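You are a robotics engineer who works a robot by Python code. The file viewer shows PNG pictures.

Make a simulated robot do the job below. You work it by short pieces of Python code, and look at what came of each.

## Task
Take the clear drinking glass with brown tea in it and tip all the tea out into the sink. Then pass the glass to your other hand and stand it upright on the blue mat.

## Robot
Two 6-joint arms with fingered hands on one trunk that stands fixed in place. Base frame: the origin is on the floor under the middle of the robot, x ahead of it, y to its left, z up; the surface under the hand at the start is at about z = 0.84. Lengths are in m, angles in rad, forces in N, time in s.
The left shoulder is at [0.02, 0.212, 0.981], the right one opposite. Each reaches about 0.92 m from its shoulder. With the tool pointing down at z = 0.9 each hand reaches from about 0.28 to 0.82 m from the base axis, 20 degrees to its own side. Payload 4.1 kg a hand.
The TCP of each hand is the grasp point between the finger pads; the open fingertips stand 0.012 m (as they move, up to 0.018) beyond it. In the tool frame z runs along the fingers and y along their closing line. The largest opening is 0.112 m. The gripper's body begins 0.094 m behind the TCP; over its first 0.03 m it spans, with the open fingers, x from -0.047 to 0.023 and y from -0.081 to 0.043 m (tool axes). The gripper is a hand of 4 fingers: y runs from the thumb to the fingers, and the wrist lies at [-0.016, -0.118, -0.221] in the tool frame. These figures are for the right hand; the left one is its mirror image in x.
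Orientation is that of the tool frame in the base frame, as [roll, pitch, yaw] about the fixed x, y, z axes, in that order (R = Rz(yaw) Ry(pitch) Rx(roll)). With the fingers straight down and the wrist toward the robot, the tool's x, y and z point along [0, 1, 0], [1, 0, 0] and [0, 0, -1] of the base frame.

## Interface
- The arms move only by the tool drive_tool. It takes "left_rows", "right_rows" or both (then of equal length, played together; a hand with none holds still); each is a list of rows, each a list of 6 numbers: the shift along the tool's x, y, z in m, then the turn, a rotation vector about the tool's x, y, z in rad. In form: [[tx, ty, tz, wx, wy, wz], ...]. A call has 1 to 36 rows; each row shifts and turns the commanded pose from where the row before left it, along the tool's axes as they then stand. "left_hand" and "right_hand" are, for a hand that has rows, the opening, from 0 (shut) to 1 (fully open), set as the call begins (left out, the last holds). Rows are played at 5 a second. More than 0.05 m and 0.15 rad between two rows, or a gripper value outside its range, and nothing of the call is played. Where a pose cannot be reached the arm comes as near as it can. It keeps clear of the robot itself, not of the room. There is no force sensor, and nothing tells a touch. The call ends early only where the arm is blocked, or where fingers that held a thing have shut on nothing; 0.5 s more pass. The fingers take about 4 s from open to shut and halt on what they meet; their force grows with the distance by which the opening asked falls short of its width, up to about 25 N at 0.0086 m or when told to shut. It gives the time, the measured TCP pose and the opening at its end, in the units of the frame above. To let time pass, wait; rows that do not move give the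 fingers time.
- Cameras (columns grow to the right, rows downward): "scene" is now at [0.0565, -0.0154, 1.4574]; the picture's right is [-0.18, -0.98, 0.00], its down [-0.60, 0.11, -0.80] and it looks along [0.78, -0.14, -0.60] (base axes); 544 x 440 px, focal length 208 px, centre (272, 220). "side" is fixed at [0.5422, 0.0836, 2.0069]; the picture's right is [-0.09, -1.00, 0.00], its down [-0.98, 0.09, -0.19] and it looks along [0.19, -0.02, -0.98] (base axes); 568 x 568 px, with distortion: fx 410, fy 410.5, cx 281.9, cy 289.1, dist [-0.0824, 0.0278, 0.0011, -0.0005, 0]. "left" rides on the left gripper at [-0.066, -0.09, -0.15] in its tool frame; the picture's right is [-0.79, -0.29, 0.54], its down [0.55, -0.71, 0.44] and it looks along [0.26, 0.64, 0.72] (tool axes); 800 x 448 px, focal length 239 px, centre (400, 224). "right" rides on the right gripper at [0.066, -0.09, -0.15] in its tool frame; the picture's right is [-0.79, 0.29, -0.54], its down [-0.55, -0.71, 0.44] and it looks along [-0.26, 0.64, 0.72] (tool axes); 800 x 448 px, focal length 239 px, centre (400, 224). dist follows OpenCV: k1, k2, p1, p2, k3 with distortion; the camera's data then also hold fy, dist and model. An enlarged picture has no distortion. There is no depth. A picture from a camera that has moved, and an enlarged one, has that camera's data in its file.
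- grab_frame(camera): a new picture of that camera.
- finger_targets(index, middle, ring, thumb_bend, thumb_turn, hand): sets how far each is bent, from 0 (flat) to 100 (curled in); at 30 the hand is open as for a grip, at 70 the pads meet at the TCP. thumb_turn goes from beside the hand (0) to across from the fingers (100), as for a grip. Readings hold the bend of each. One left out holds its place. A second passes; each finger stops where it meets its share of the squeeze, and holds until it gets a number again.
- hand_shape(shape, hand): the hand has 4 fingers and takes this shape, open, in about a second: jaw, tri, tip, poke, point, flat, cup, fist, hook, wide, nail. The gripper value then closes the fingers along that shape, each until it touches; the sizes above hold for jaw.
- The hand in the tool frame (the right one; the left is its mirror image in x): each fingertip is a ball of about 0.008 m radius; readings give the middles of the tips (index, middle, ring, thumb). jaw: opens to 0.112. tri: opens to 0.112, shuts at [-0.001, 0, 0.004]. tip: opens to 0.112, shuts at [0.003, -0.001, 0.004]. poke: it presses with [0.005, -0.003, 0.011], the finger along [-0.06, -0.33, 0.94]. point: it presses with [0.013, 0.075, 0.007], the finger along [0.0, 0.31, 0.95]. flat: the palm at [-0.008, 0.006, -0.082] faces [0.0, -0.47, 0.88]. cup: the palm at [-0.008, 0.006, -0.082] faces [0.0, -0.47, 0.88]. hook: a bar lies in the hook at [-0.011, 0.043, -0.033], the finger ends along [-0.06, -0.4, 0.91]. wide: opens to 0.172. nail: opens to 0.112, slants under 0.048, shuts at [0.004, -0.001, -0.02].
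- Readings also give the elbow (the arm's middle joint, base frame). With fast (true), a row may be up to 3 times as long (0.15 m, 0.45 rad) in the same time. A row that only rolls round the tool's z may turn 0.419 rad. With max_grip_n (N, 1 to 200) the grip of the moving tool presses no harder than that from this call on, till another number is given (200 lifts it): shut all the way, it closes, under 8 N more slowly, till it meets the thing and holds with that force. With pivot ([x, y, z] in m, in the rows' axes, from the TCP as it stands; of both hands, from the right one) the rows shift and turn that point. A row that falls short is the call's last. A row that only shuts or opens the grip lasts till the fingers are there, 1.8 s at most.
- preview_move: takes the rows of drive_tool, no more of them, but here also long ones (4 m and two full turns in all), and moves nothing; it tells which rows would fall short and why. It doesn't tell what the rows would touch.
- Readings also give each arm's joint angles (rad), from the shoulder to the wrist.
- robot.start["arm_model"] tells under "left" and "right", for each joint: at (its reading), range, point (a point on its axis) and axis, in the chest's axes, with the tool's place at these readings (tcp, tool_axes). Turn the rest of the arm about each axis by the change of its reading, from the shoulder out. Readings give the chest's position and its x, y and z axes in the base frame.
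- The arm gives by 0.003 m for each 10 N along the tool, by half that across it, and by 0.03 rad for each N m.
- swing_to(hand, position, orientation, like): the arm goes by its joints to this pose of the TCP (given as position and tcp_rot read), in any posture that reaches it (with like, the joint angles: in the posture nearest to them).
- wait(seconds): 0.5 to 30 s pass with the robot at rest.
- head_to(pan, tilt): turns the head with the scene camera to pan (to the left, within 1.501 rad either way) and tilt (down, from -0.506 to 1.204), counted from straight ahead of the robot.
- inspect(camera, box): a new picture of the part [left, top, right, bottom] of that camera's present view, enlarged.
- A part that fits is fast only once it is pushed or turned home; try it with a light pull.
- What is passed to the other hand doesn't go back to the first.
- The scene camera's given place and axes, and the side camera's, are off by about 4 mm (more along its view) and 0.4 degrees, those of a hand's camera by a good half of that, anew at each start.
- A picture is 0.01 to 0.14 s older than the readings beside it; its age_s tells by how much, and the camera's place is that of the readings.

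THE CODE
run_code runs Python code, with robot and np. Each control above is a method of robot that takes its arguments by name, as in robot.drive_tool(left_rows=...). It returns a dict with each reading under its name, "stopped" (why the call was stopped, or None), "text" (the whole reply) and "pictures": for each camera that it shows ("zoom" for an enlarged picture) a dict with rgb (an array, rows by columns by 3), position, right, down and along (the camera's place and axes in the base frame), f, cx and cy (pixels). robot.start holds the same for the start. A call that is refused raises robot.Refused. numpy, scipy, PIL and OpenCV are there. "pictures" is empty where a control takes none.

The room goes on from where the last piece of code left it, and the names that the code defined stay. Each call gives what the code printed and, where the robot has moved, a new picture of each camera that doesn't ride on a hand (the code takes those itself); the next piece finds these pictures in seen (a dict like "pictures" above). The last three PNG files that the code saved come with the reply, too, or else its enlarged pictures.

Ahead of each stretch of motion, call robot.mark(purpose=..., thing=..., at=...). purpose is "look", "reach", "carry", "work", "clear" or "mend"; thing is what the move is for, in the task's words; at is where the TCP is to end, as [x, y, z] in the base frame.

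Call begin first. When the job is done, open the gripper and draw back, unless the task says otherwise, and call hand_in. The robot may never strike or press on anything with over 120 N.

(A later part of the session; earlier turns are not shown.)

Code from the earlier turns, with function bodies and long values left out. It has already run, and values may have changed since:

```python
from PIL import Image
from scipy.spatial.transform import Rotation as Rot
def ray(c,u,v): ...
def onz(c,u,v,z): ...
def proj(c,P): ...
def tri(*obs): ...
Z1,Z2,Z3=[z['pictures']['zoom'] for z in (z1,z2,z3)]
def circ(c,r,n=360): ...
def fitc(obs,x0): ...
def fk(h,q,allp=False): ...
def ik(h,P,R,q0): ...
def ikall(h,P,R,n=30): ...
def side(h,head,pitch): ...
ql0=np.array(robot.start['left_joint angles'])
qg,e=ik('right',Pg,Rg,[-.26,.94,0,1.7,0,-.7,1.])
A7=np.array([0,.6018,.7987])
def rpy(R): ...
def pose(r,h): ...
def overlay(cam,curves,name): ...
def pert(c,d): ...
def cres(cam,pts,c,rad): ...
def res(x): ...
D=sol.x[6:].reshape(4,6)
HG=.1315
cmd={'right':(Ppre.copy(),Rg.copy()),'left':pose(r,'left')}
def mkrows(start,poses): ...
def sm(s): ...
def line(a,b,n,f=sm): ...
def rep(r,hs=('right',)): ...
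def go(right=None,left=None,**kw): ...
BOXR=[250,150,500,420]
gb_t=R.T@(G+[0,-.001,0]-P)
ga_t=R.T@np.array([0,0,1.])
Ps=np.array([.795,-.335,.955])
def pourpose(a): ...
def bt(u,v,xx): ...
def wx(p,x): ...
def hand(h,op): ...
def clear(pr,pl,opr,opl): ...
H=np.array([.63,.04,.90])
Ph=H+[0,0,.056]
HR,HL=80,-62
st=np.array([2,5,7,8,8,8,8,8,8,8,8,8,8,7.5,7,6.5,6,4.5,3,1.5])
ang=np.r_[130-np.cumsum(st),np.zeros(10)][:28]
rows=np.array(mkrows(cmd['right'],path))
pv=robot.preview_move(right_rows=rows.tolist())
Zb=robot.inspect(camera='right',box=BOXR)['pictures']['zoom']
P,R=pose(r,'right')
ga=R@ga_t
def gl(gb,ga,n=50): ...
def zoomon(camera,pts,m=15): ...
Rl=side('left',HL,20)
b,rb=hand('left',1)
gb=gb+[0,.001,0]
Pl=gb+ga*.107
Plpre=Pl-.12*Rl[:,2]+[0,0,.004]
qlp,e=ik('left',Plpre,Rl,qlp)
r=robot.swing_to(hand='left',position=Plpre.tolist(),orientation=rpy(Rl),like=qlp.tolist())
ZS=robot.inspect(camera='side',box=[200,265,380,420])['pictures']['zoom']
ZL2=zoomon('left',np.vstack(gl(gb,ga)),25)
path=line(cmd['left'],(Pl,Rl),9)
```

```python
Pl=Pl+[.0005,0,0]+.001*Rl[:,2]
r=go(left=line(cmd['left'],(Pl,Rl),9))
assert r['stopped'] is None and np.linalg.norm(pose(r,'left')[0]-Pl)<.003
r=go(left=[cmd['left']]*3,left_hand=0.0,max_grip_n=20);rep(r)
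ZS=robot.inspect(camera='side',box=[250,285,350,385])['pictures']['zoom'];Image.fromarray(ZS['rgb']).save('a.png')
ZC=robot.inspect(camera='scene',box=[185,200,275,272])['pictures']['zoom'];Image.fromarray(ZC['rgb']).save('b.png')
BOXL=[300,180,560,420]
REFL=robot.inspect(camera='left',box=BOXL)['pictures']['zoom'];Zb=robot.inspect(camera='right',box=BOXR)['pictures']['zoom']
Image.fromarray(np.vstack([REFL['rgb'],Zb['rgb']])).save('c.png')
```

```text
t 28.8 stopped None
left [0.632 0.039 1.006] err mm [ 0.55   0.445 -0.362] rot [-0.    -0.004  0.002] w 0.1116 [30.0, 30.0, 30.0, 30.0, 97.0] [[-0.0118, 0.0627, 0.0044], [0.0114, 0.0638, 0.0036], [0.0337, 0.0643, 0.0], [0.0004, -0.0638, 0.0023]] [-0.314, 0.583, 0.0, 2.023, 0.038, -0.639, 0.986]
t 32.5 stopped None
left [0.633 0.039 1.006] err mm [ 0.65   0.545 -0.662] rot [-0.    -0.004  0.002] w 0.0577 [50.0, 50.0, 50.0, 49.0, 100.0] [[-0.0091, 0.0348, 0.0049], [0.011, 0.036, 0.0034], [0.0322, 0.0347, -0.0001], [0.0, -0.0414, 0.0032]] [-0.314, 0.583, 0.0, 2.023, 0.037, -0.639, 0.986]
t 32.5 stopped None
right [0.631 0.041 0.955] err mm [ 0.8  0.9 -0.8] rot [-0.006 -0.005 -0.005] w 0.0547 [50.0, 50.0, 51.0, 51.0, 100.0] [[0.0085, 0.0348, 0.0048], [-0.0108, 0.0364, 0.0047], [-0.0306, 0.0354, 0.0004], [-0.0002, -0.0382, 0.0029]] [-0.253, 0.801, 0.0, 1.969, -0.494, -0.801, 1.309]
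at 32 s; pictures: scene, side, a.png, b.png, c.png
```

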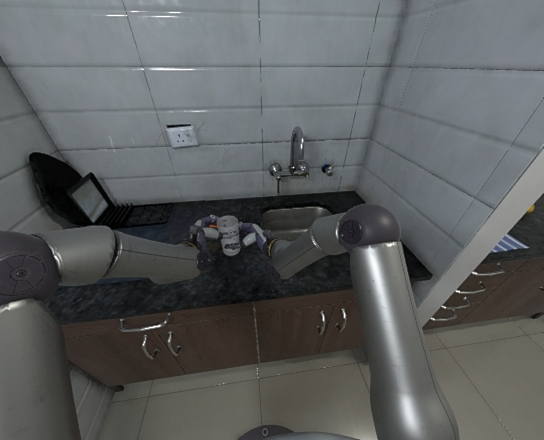

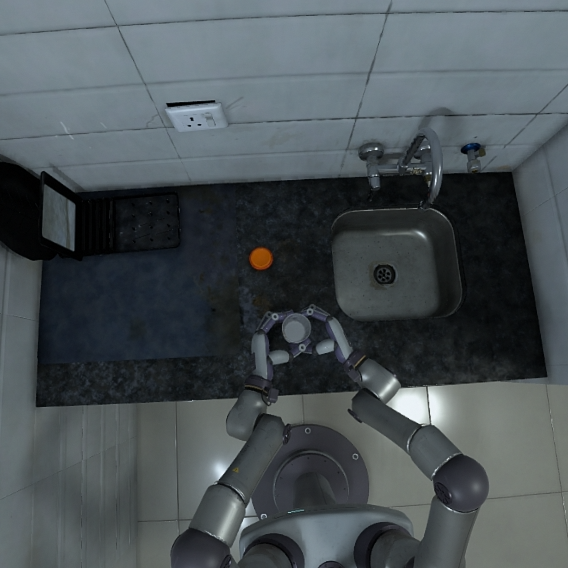

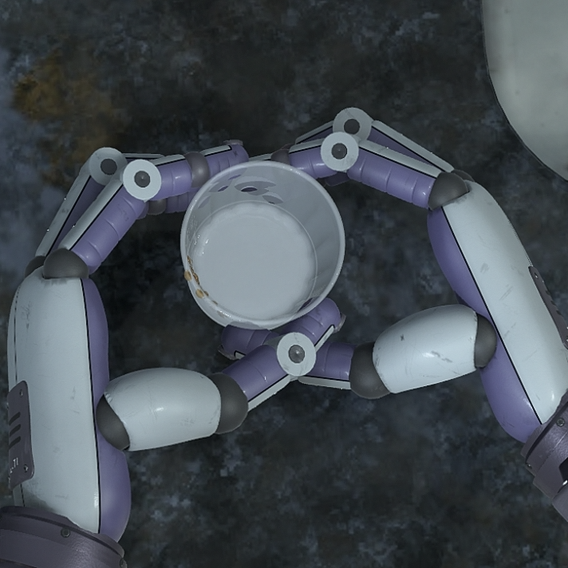

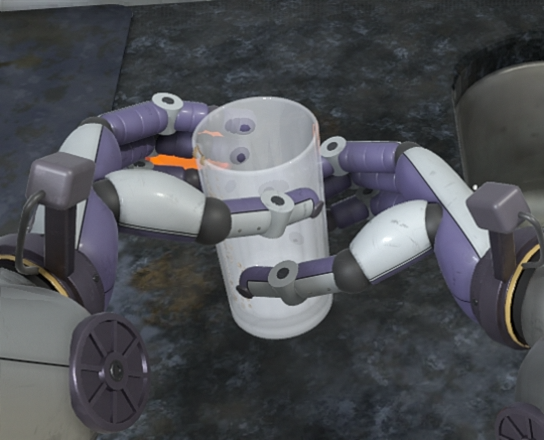

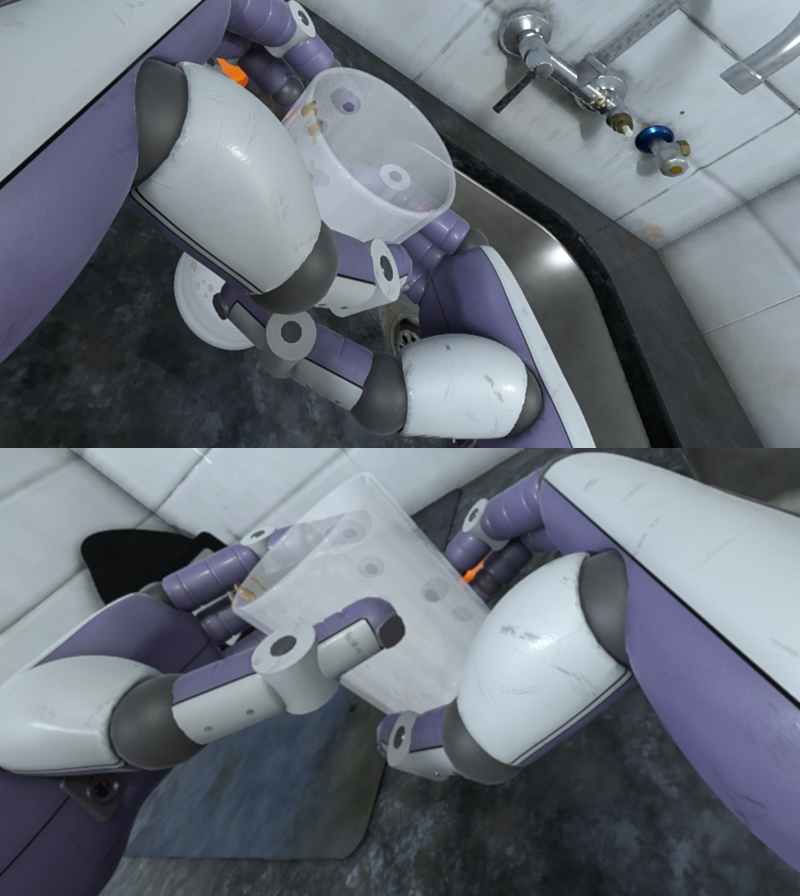

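```python
Rr=cmd['right'][1];back=-np.array([np.cos(np.radians(HR)),np.sin(np.radians(HR)),0])
Pr_end=Ph+.17*back+[0,0,.04]
robot.mark(purpose='clear',thing='the glass, now in the other hand',at=Pr_end.tolist())
r=go(right=[cmd['right']],right_hand=1.0)
assert r['right_gripper_width']>.095 and r['left_gripper_width']>.05
path=[(Ph+.17*back*sm(s)+np.array([0,0,.04])*sm(s)**2,Rr) for s in np.arange(1,9)/8]
r=go(right=path);rep(r,('left',))
ZL3=robot.inspect(camera='left',box=BOXL)['pictures']['zoom']
ZR3=zoomon('right',np.vstack(gl(gb,ga)),20);overlay(pert(ZR3,D[1]),gl(gb,ga),'a.png')
overlay(pert(ZL3,D[0]),gl(gb,ga),'b.png')
ZC=robot.inspect(camera='scene',box=[185,200,275,272])['pictures']['zoom'];ZS=robot.inspect(camera='side',box=[250,285,350,385])['pictures']['zoom']
a=np.zeros((568,544+568,3),np.uint8);a[:440,:544]=ZC['rgb'];a[:,544:]=ZS['rgb'];Image.fromarray(a).save('c.png')
```

```text
t 34.6 stopped None
right [0.631 0.041 0.955] err mm [ 0.8  0.9 -0.8] rot [-0.004 -0.005 -0.005] w 0.108 [30.0, 30.0, 30.0, 30.0, 97.0] [[0.0124, 0.0626, 0.0034], [-0.0116, 0.0645, 0.0037], [-0.034, 0.064, 0.0003], [-0.0009, -0.0641, 0.002]] [-0.253, 0.801, 0.0, 1.969, -0.494, -0.801, 1.311]
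t 36.7 stopped None
right [ 0.6   -0.127  0.994] err mm [-0.38   0.317 -1.8  ] rot [-0.004 -0.005 -0.005] w 0.108 [30.0, 30.0, 30.0, 30.0, 97.0] [[0.0124, 0.0626, 0.0034], [-0.0116, 0.0645, 0.0037], [-0.034, 0.064, 0.0003], [-0.0009, -0.0641, 0.002]] [0.115, 0.546, 0.0, 2.121, -0.998, -0.831, 1.555]
t 36.7 stopped None
left [0.632 0.039 1.006] err mm [-0.05   0.445 -0.662] rot [-0.001 -0.002  0.002] w 0.0571 [50.0, 50.0, 50.0, 49.0, 100.0] [[-0.0091, 0.0348, 0.0049], [0.011, 0.036, 0.0034], [0.0322, 0.0347, -0.0001], [0.0, -0.0414, 0.0032]] [-0.314, 0.585, 0.0, 2.023, 0.038, -0.641, 0.986]
at 37 s; pictures: scene, side, a.png, b.png, c.png
```

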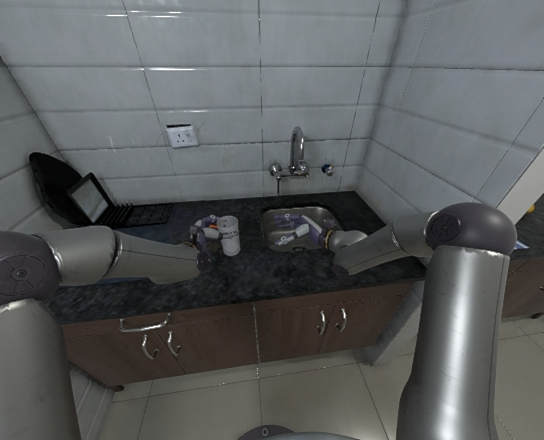

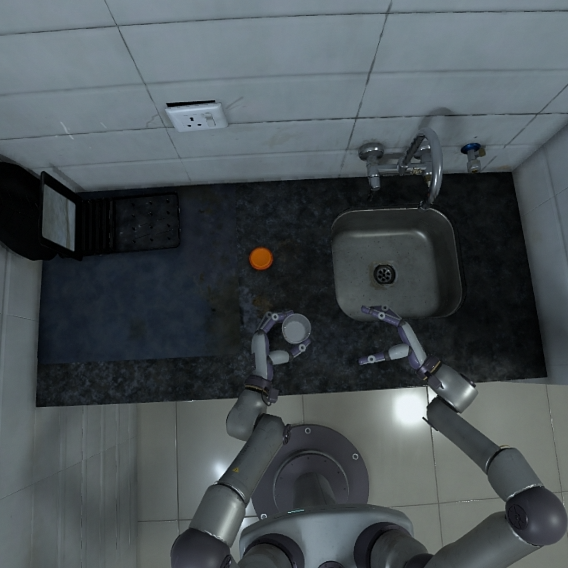

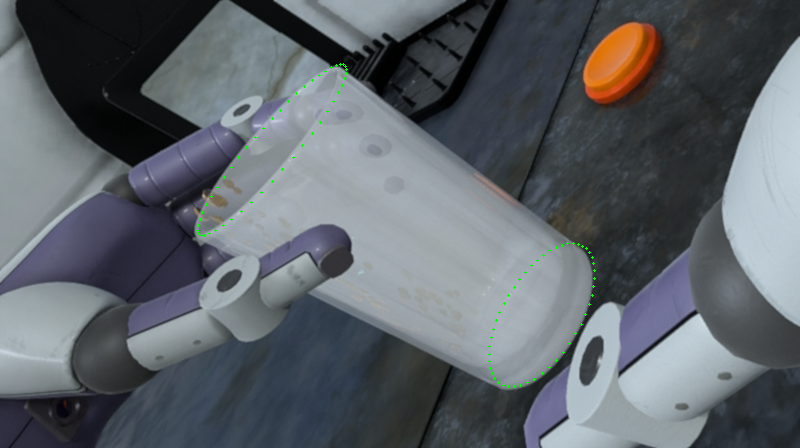

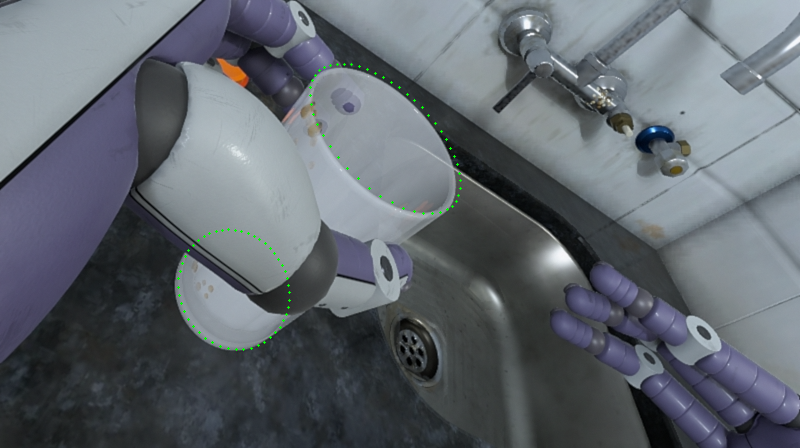

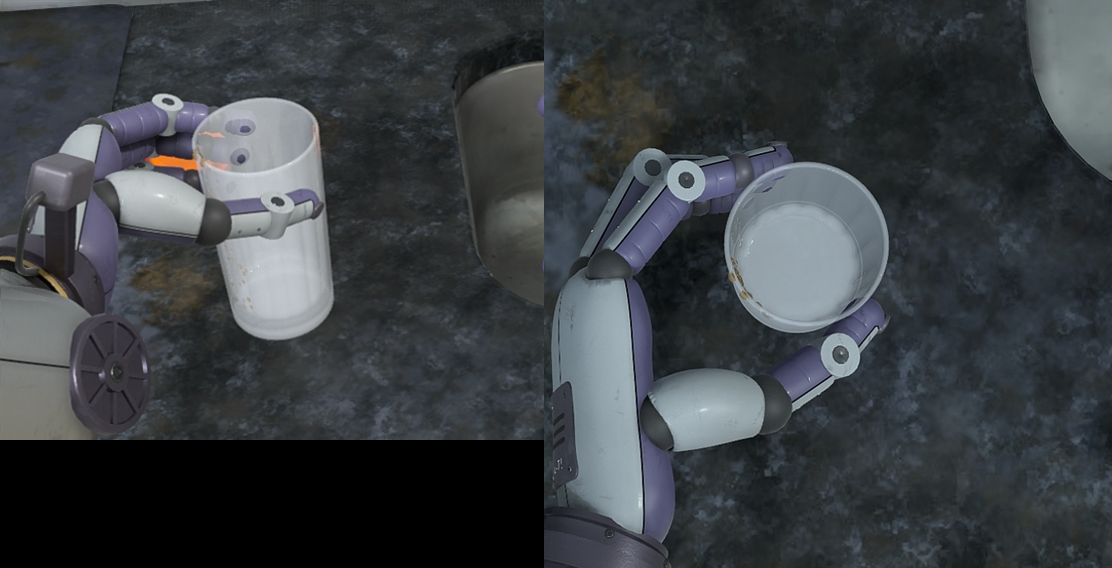

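```python
Plm,Rlm=pose(r,'left');gb2=gb+[0,0,-.0007]
gbl=Rlm.T@(gb2-Plm);gal=Rlm.T@ga
cpts=np.array([[.58,.19,.84],[.66,.19,.84],[.59,.25,.84]])
A=zoomon('right',cpts,6);B=zoomon('right',np.array([[.75,.19,.84],[.95,.19,.84]]),8)
Cc=zoomon('left',cpts,6) if False else None
Image.fromarray(A['rgb']).save('a.png');Image.fromarray(B['rgb']).save('b.png');print(A['f'],B['f'],A['position'])
```

```text
1757.7 1340.3 [ 0.489 -0.238  1.098]
at 37 s; pictures: a.png, b.png
```

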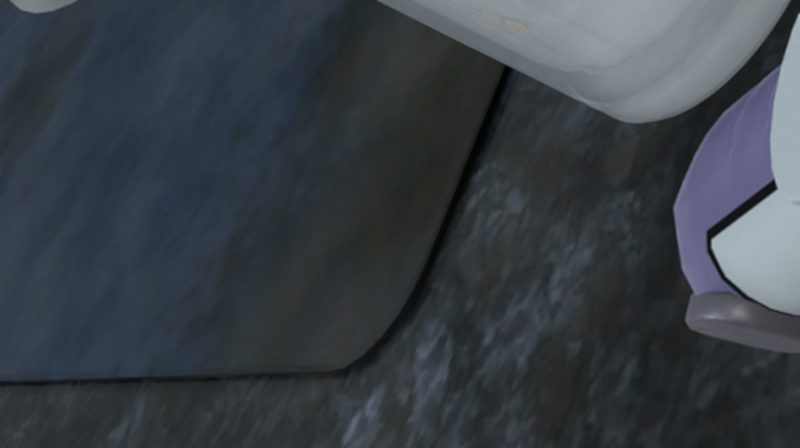

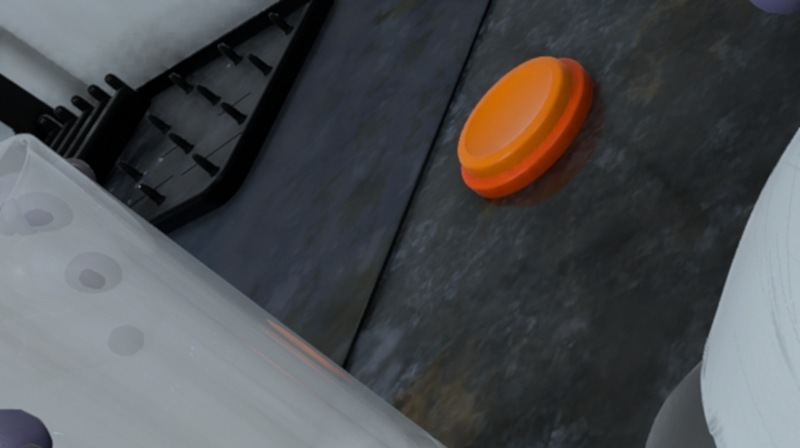

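```python
M=np.array([.72,.40,.842])
R1=side('left',-40,20);a=R1@gal;w=np.cross(a,[0,0,1.]);R1=Rot.from_rotvec(w).as_matrix()@R1
P1=M-R1@gbl;print(P1,w)
P0,R0=cmd['left'];n=20;path=[];wv=Rot.from_matrix(R0.T@R1).as_rotvec()
from scipy.interpolate import PchipInterpolator
hz=PchipInterpolator([0,7,11,14,17,20],[P0[2]-P1[2],P0[2]-P1[2]-.003,.036,.015,.004,0])
for i in range(1,n+1):
    u=sm(i/14);p=P0+(P1-P0)*u;p[2]=P1[2]+hz(i);path.append((p,R0@Rot.from_rotvec(wv*u).as_matrix()))
pv=robot.preview_move(left_rows=mkrows(cmd['left'],path));print(pv['text'])
assert 'every row is in reach' in pv['text']
robot.mark(purpose='carry',thing='the glass, to stand upright on the blue mat',at=P1.tolist())
r=go(left=path)
P,R=pose(r,'left');gb3=P+R@gbl;ga3=R@gal;print(gb3,ga3)
ZL4=robot.inspect(camera='left',box=BOXL)['pictures']['zoom'];overlay(pert(ZL4,D[0]),gl(gb3,ga3),'a.png')
ZR4=zoomon('right',np.vstack(gl(gb3,ga3)),10);Image.fromarray(ZR4['rgb']).save('b.png')
ZC4=zoomon('scene',np.vstack(gl(gb3,ga3)),15);Image.fromarray(ZC4['rgb']).save('c.png')
```

```text
[0.721 0.4   0.949] [-0.     0.008  0.   ]
every row is in reach
left fingertips at the last pose, as now bent (base frame): [[0.749, 0.422, 0.955], [0.744, 0.428, 0.937], [0.735, 0.435, 0.919], [0.696, 0.367, 0.948]]
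t 41.5 stopped None
left [0.72  0.399 0.949] err mm [-0.867 -0.875  0.315] rot [-0.    -0.001 -0.001] w 0.0571 [50.0, 50.0, 51.0, 49.0, 99.0] [[-0.0091, 0.0348, 0.0049], [0.011, 0.036, 0.0034], [0.0322, 0.0347, -0.0001], [-0.0004, -0.0411, 0.0031]] [0.316, 0.681, 0.0, 1.688, -0.44, -0.562, 1.307]
[0.719 0.399 0.842] [-0.001  0.     1.   ]
at 42 s; pictures: scene, side, a.png, b.png, c.png
```

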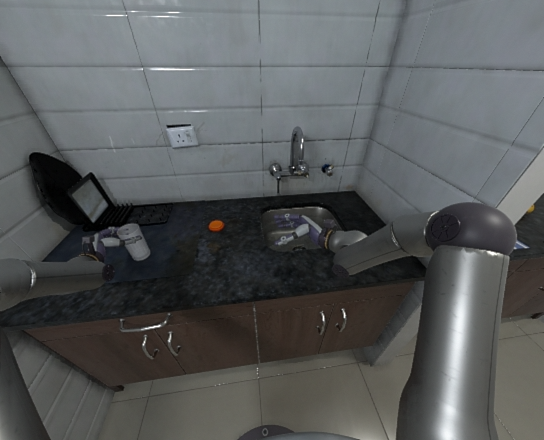

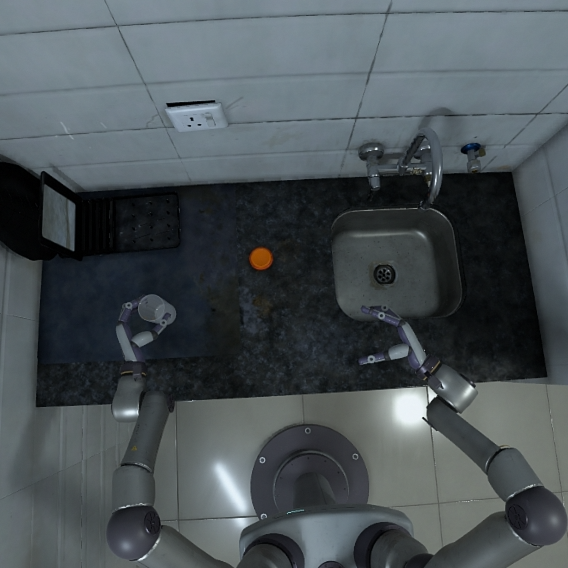

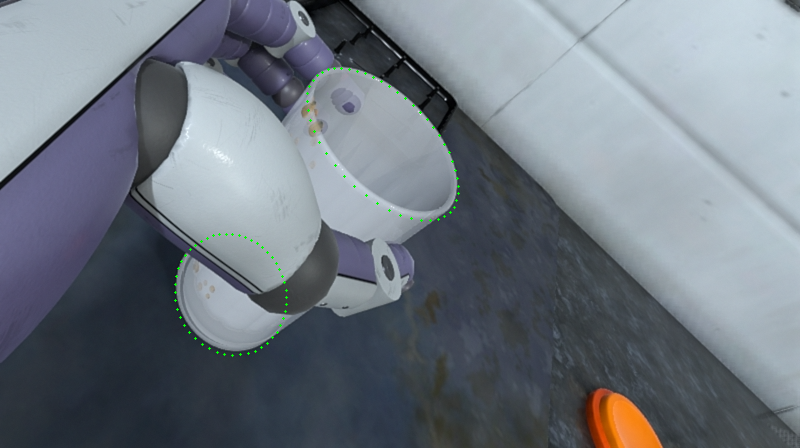

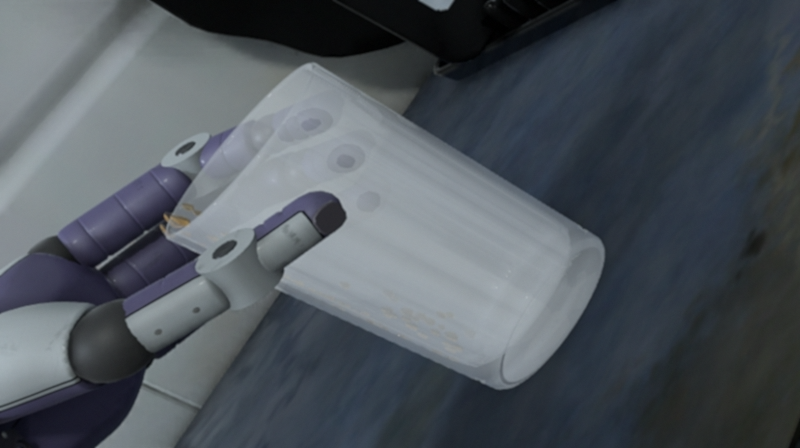

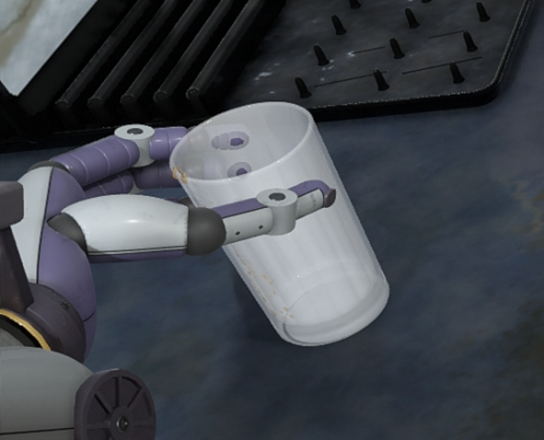

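```python
Pend=P1-.15*R1[:,2]+[0,0,.02]
robot.mark(purpose='clear',thing='the glass on the blue mat',at=Pend.tolist())
r=go(left=[cmd['left']],left_hand=1.0)
assert r['left_gripper_width']>.095
r=go(left=line(cmd['left'],(Pend,R1),8))
gbf=np.array([gb3[0],gb3[1],.843]);up=np.array([0,0,1.])
ZL5=zoomon('left',np.vstack(gl(gbf,up)),25);Image.fromarray(ZL5['rgb']).save('a.png')
ZR5=zoomon('right',np.vstack(gl(gbf,up)),10);overlay(pert(ZR5,D[1]),gl(gbf,up,30),'b.png')
ZS5=robot.inspect(camera='side',box=[30,130,480,420])['pictures']['zoom'];ZC5=zoomon('scene',np.vstack(gl(gbf,up)),15)
a=np.zeros((568,544+568,3),np.uint8);a[:440,:544]=ZC5['rgb'];a[:,544:]=ZS5['rgb'];Image.fromarray(a).save('c.png')
```

```text
t 43.5 stopped None
left [0.72  0.399 0.948] err mm [-0.667 -0.675 -0.885] rot [-0.003 -0.001  0.001] w 0.1075 [30.0, 30.0, 30.0, 33.0, 97.0] [[-0.0118, 0.0631, 0.0039], [0.0112, 0.0642, 0.005], [0.0344, 0.0643, 0.0001], [-0.0004, -0.0641, 0.002]] [0.316, 0.682, 0.0, 1.688, -0.44, -0.56, 1.309]
t 46.0 stopped None
left [0.614 0.491 1.021] err mm [0.6   0.399 0.197] rot [-0.003  0.003 -0.   ] w 0.1075 [30.0, 30.0, 30.0, 33.0, 97.0] [[-0.0118, 0.0631, 0.0039], [0.0112, 0.0642, 0.005], [0.0344, 0.0643, 0.0001], [-0.0004, -0.0641, 0.002]] [0.565, 0.394, 0.0, 1.897, -0.897, -0.613, 1.651]
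at 46 s; pictures: scene, side, a.png, b.png, c.png
```

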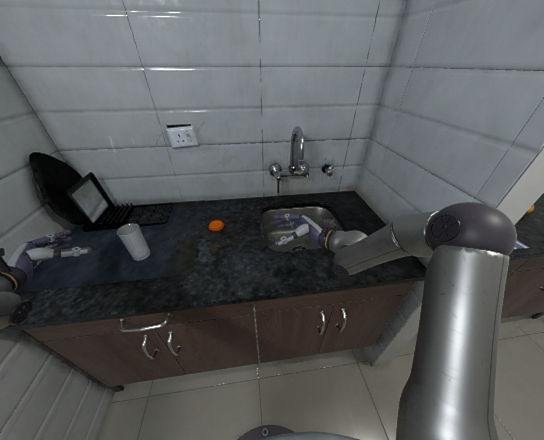

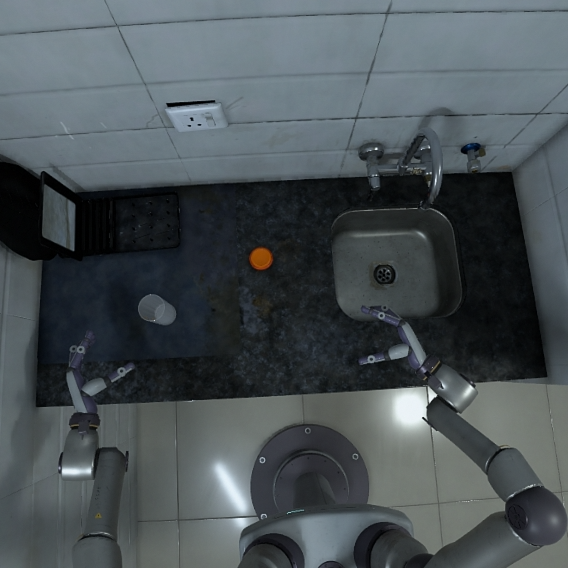

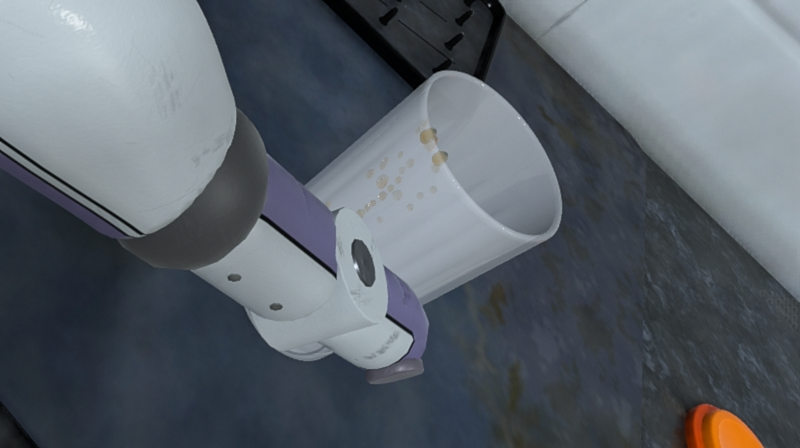

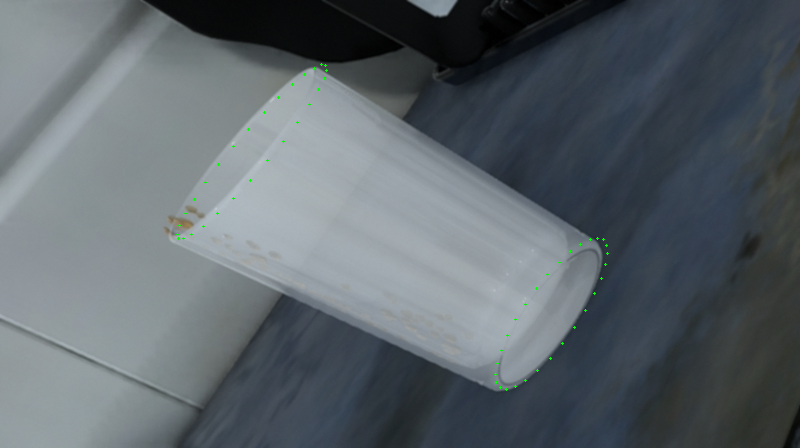

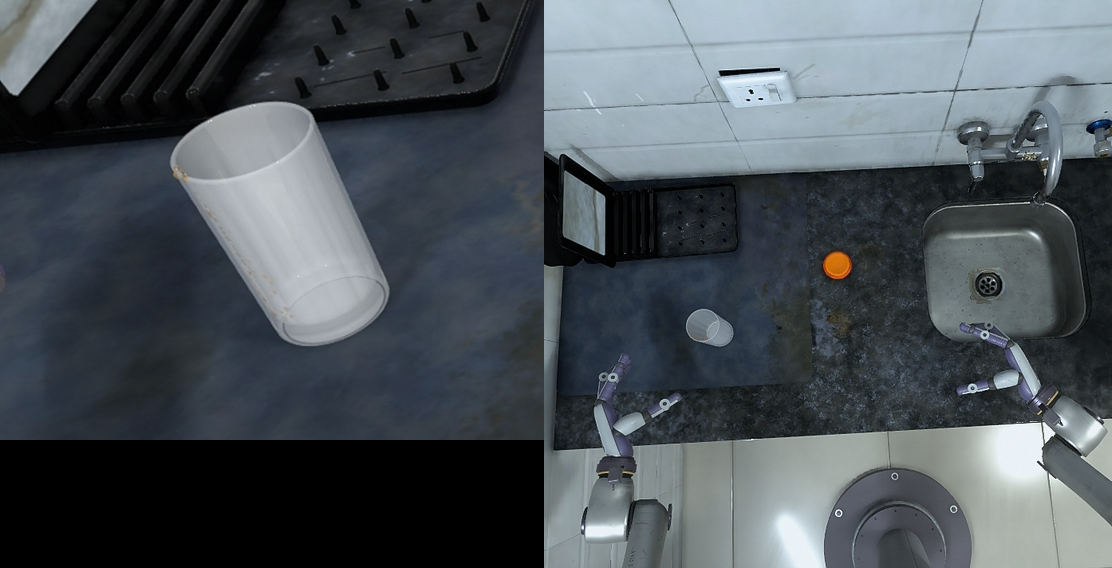

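Request:
hand_in()

```text
Handed in.
```

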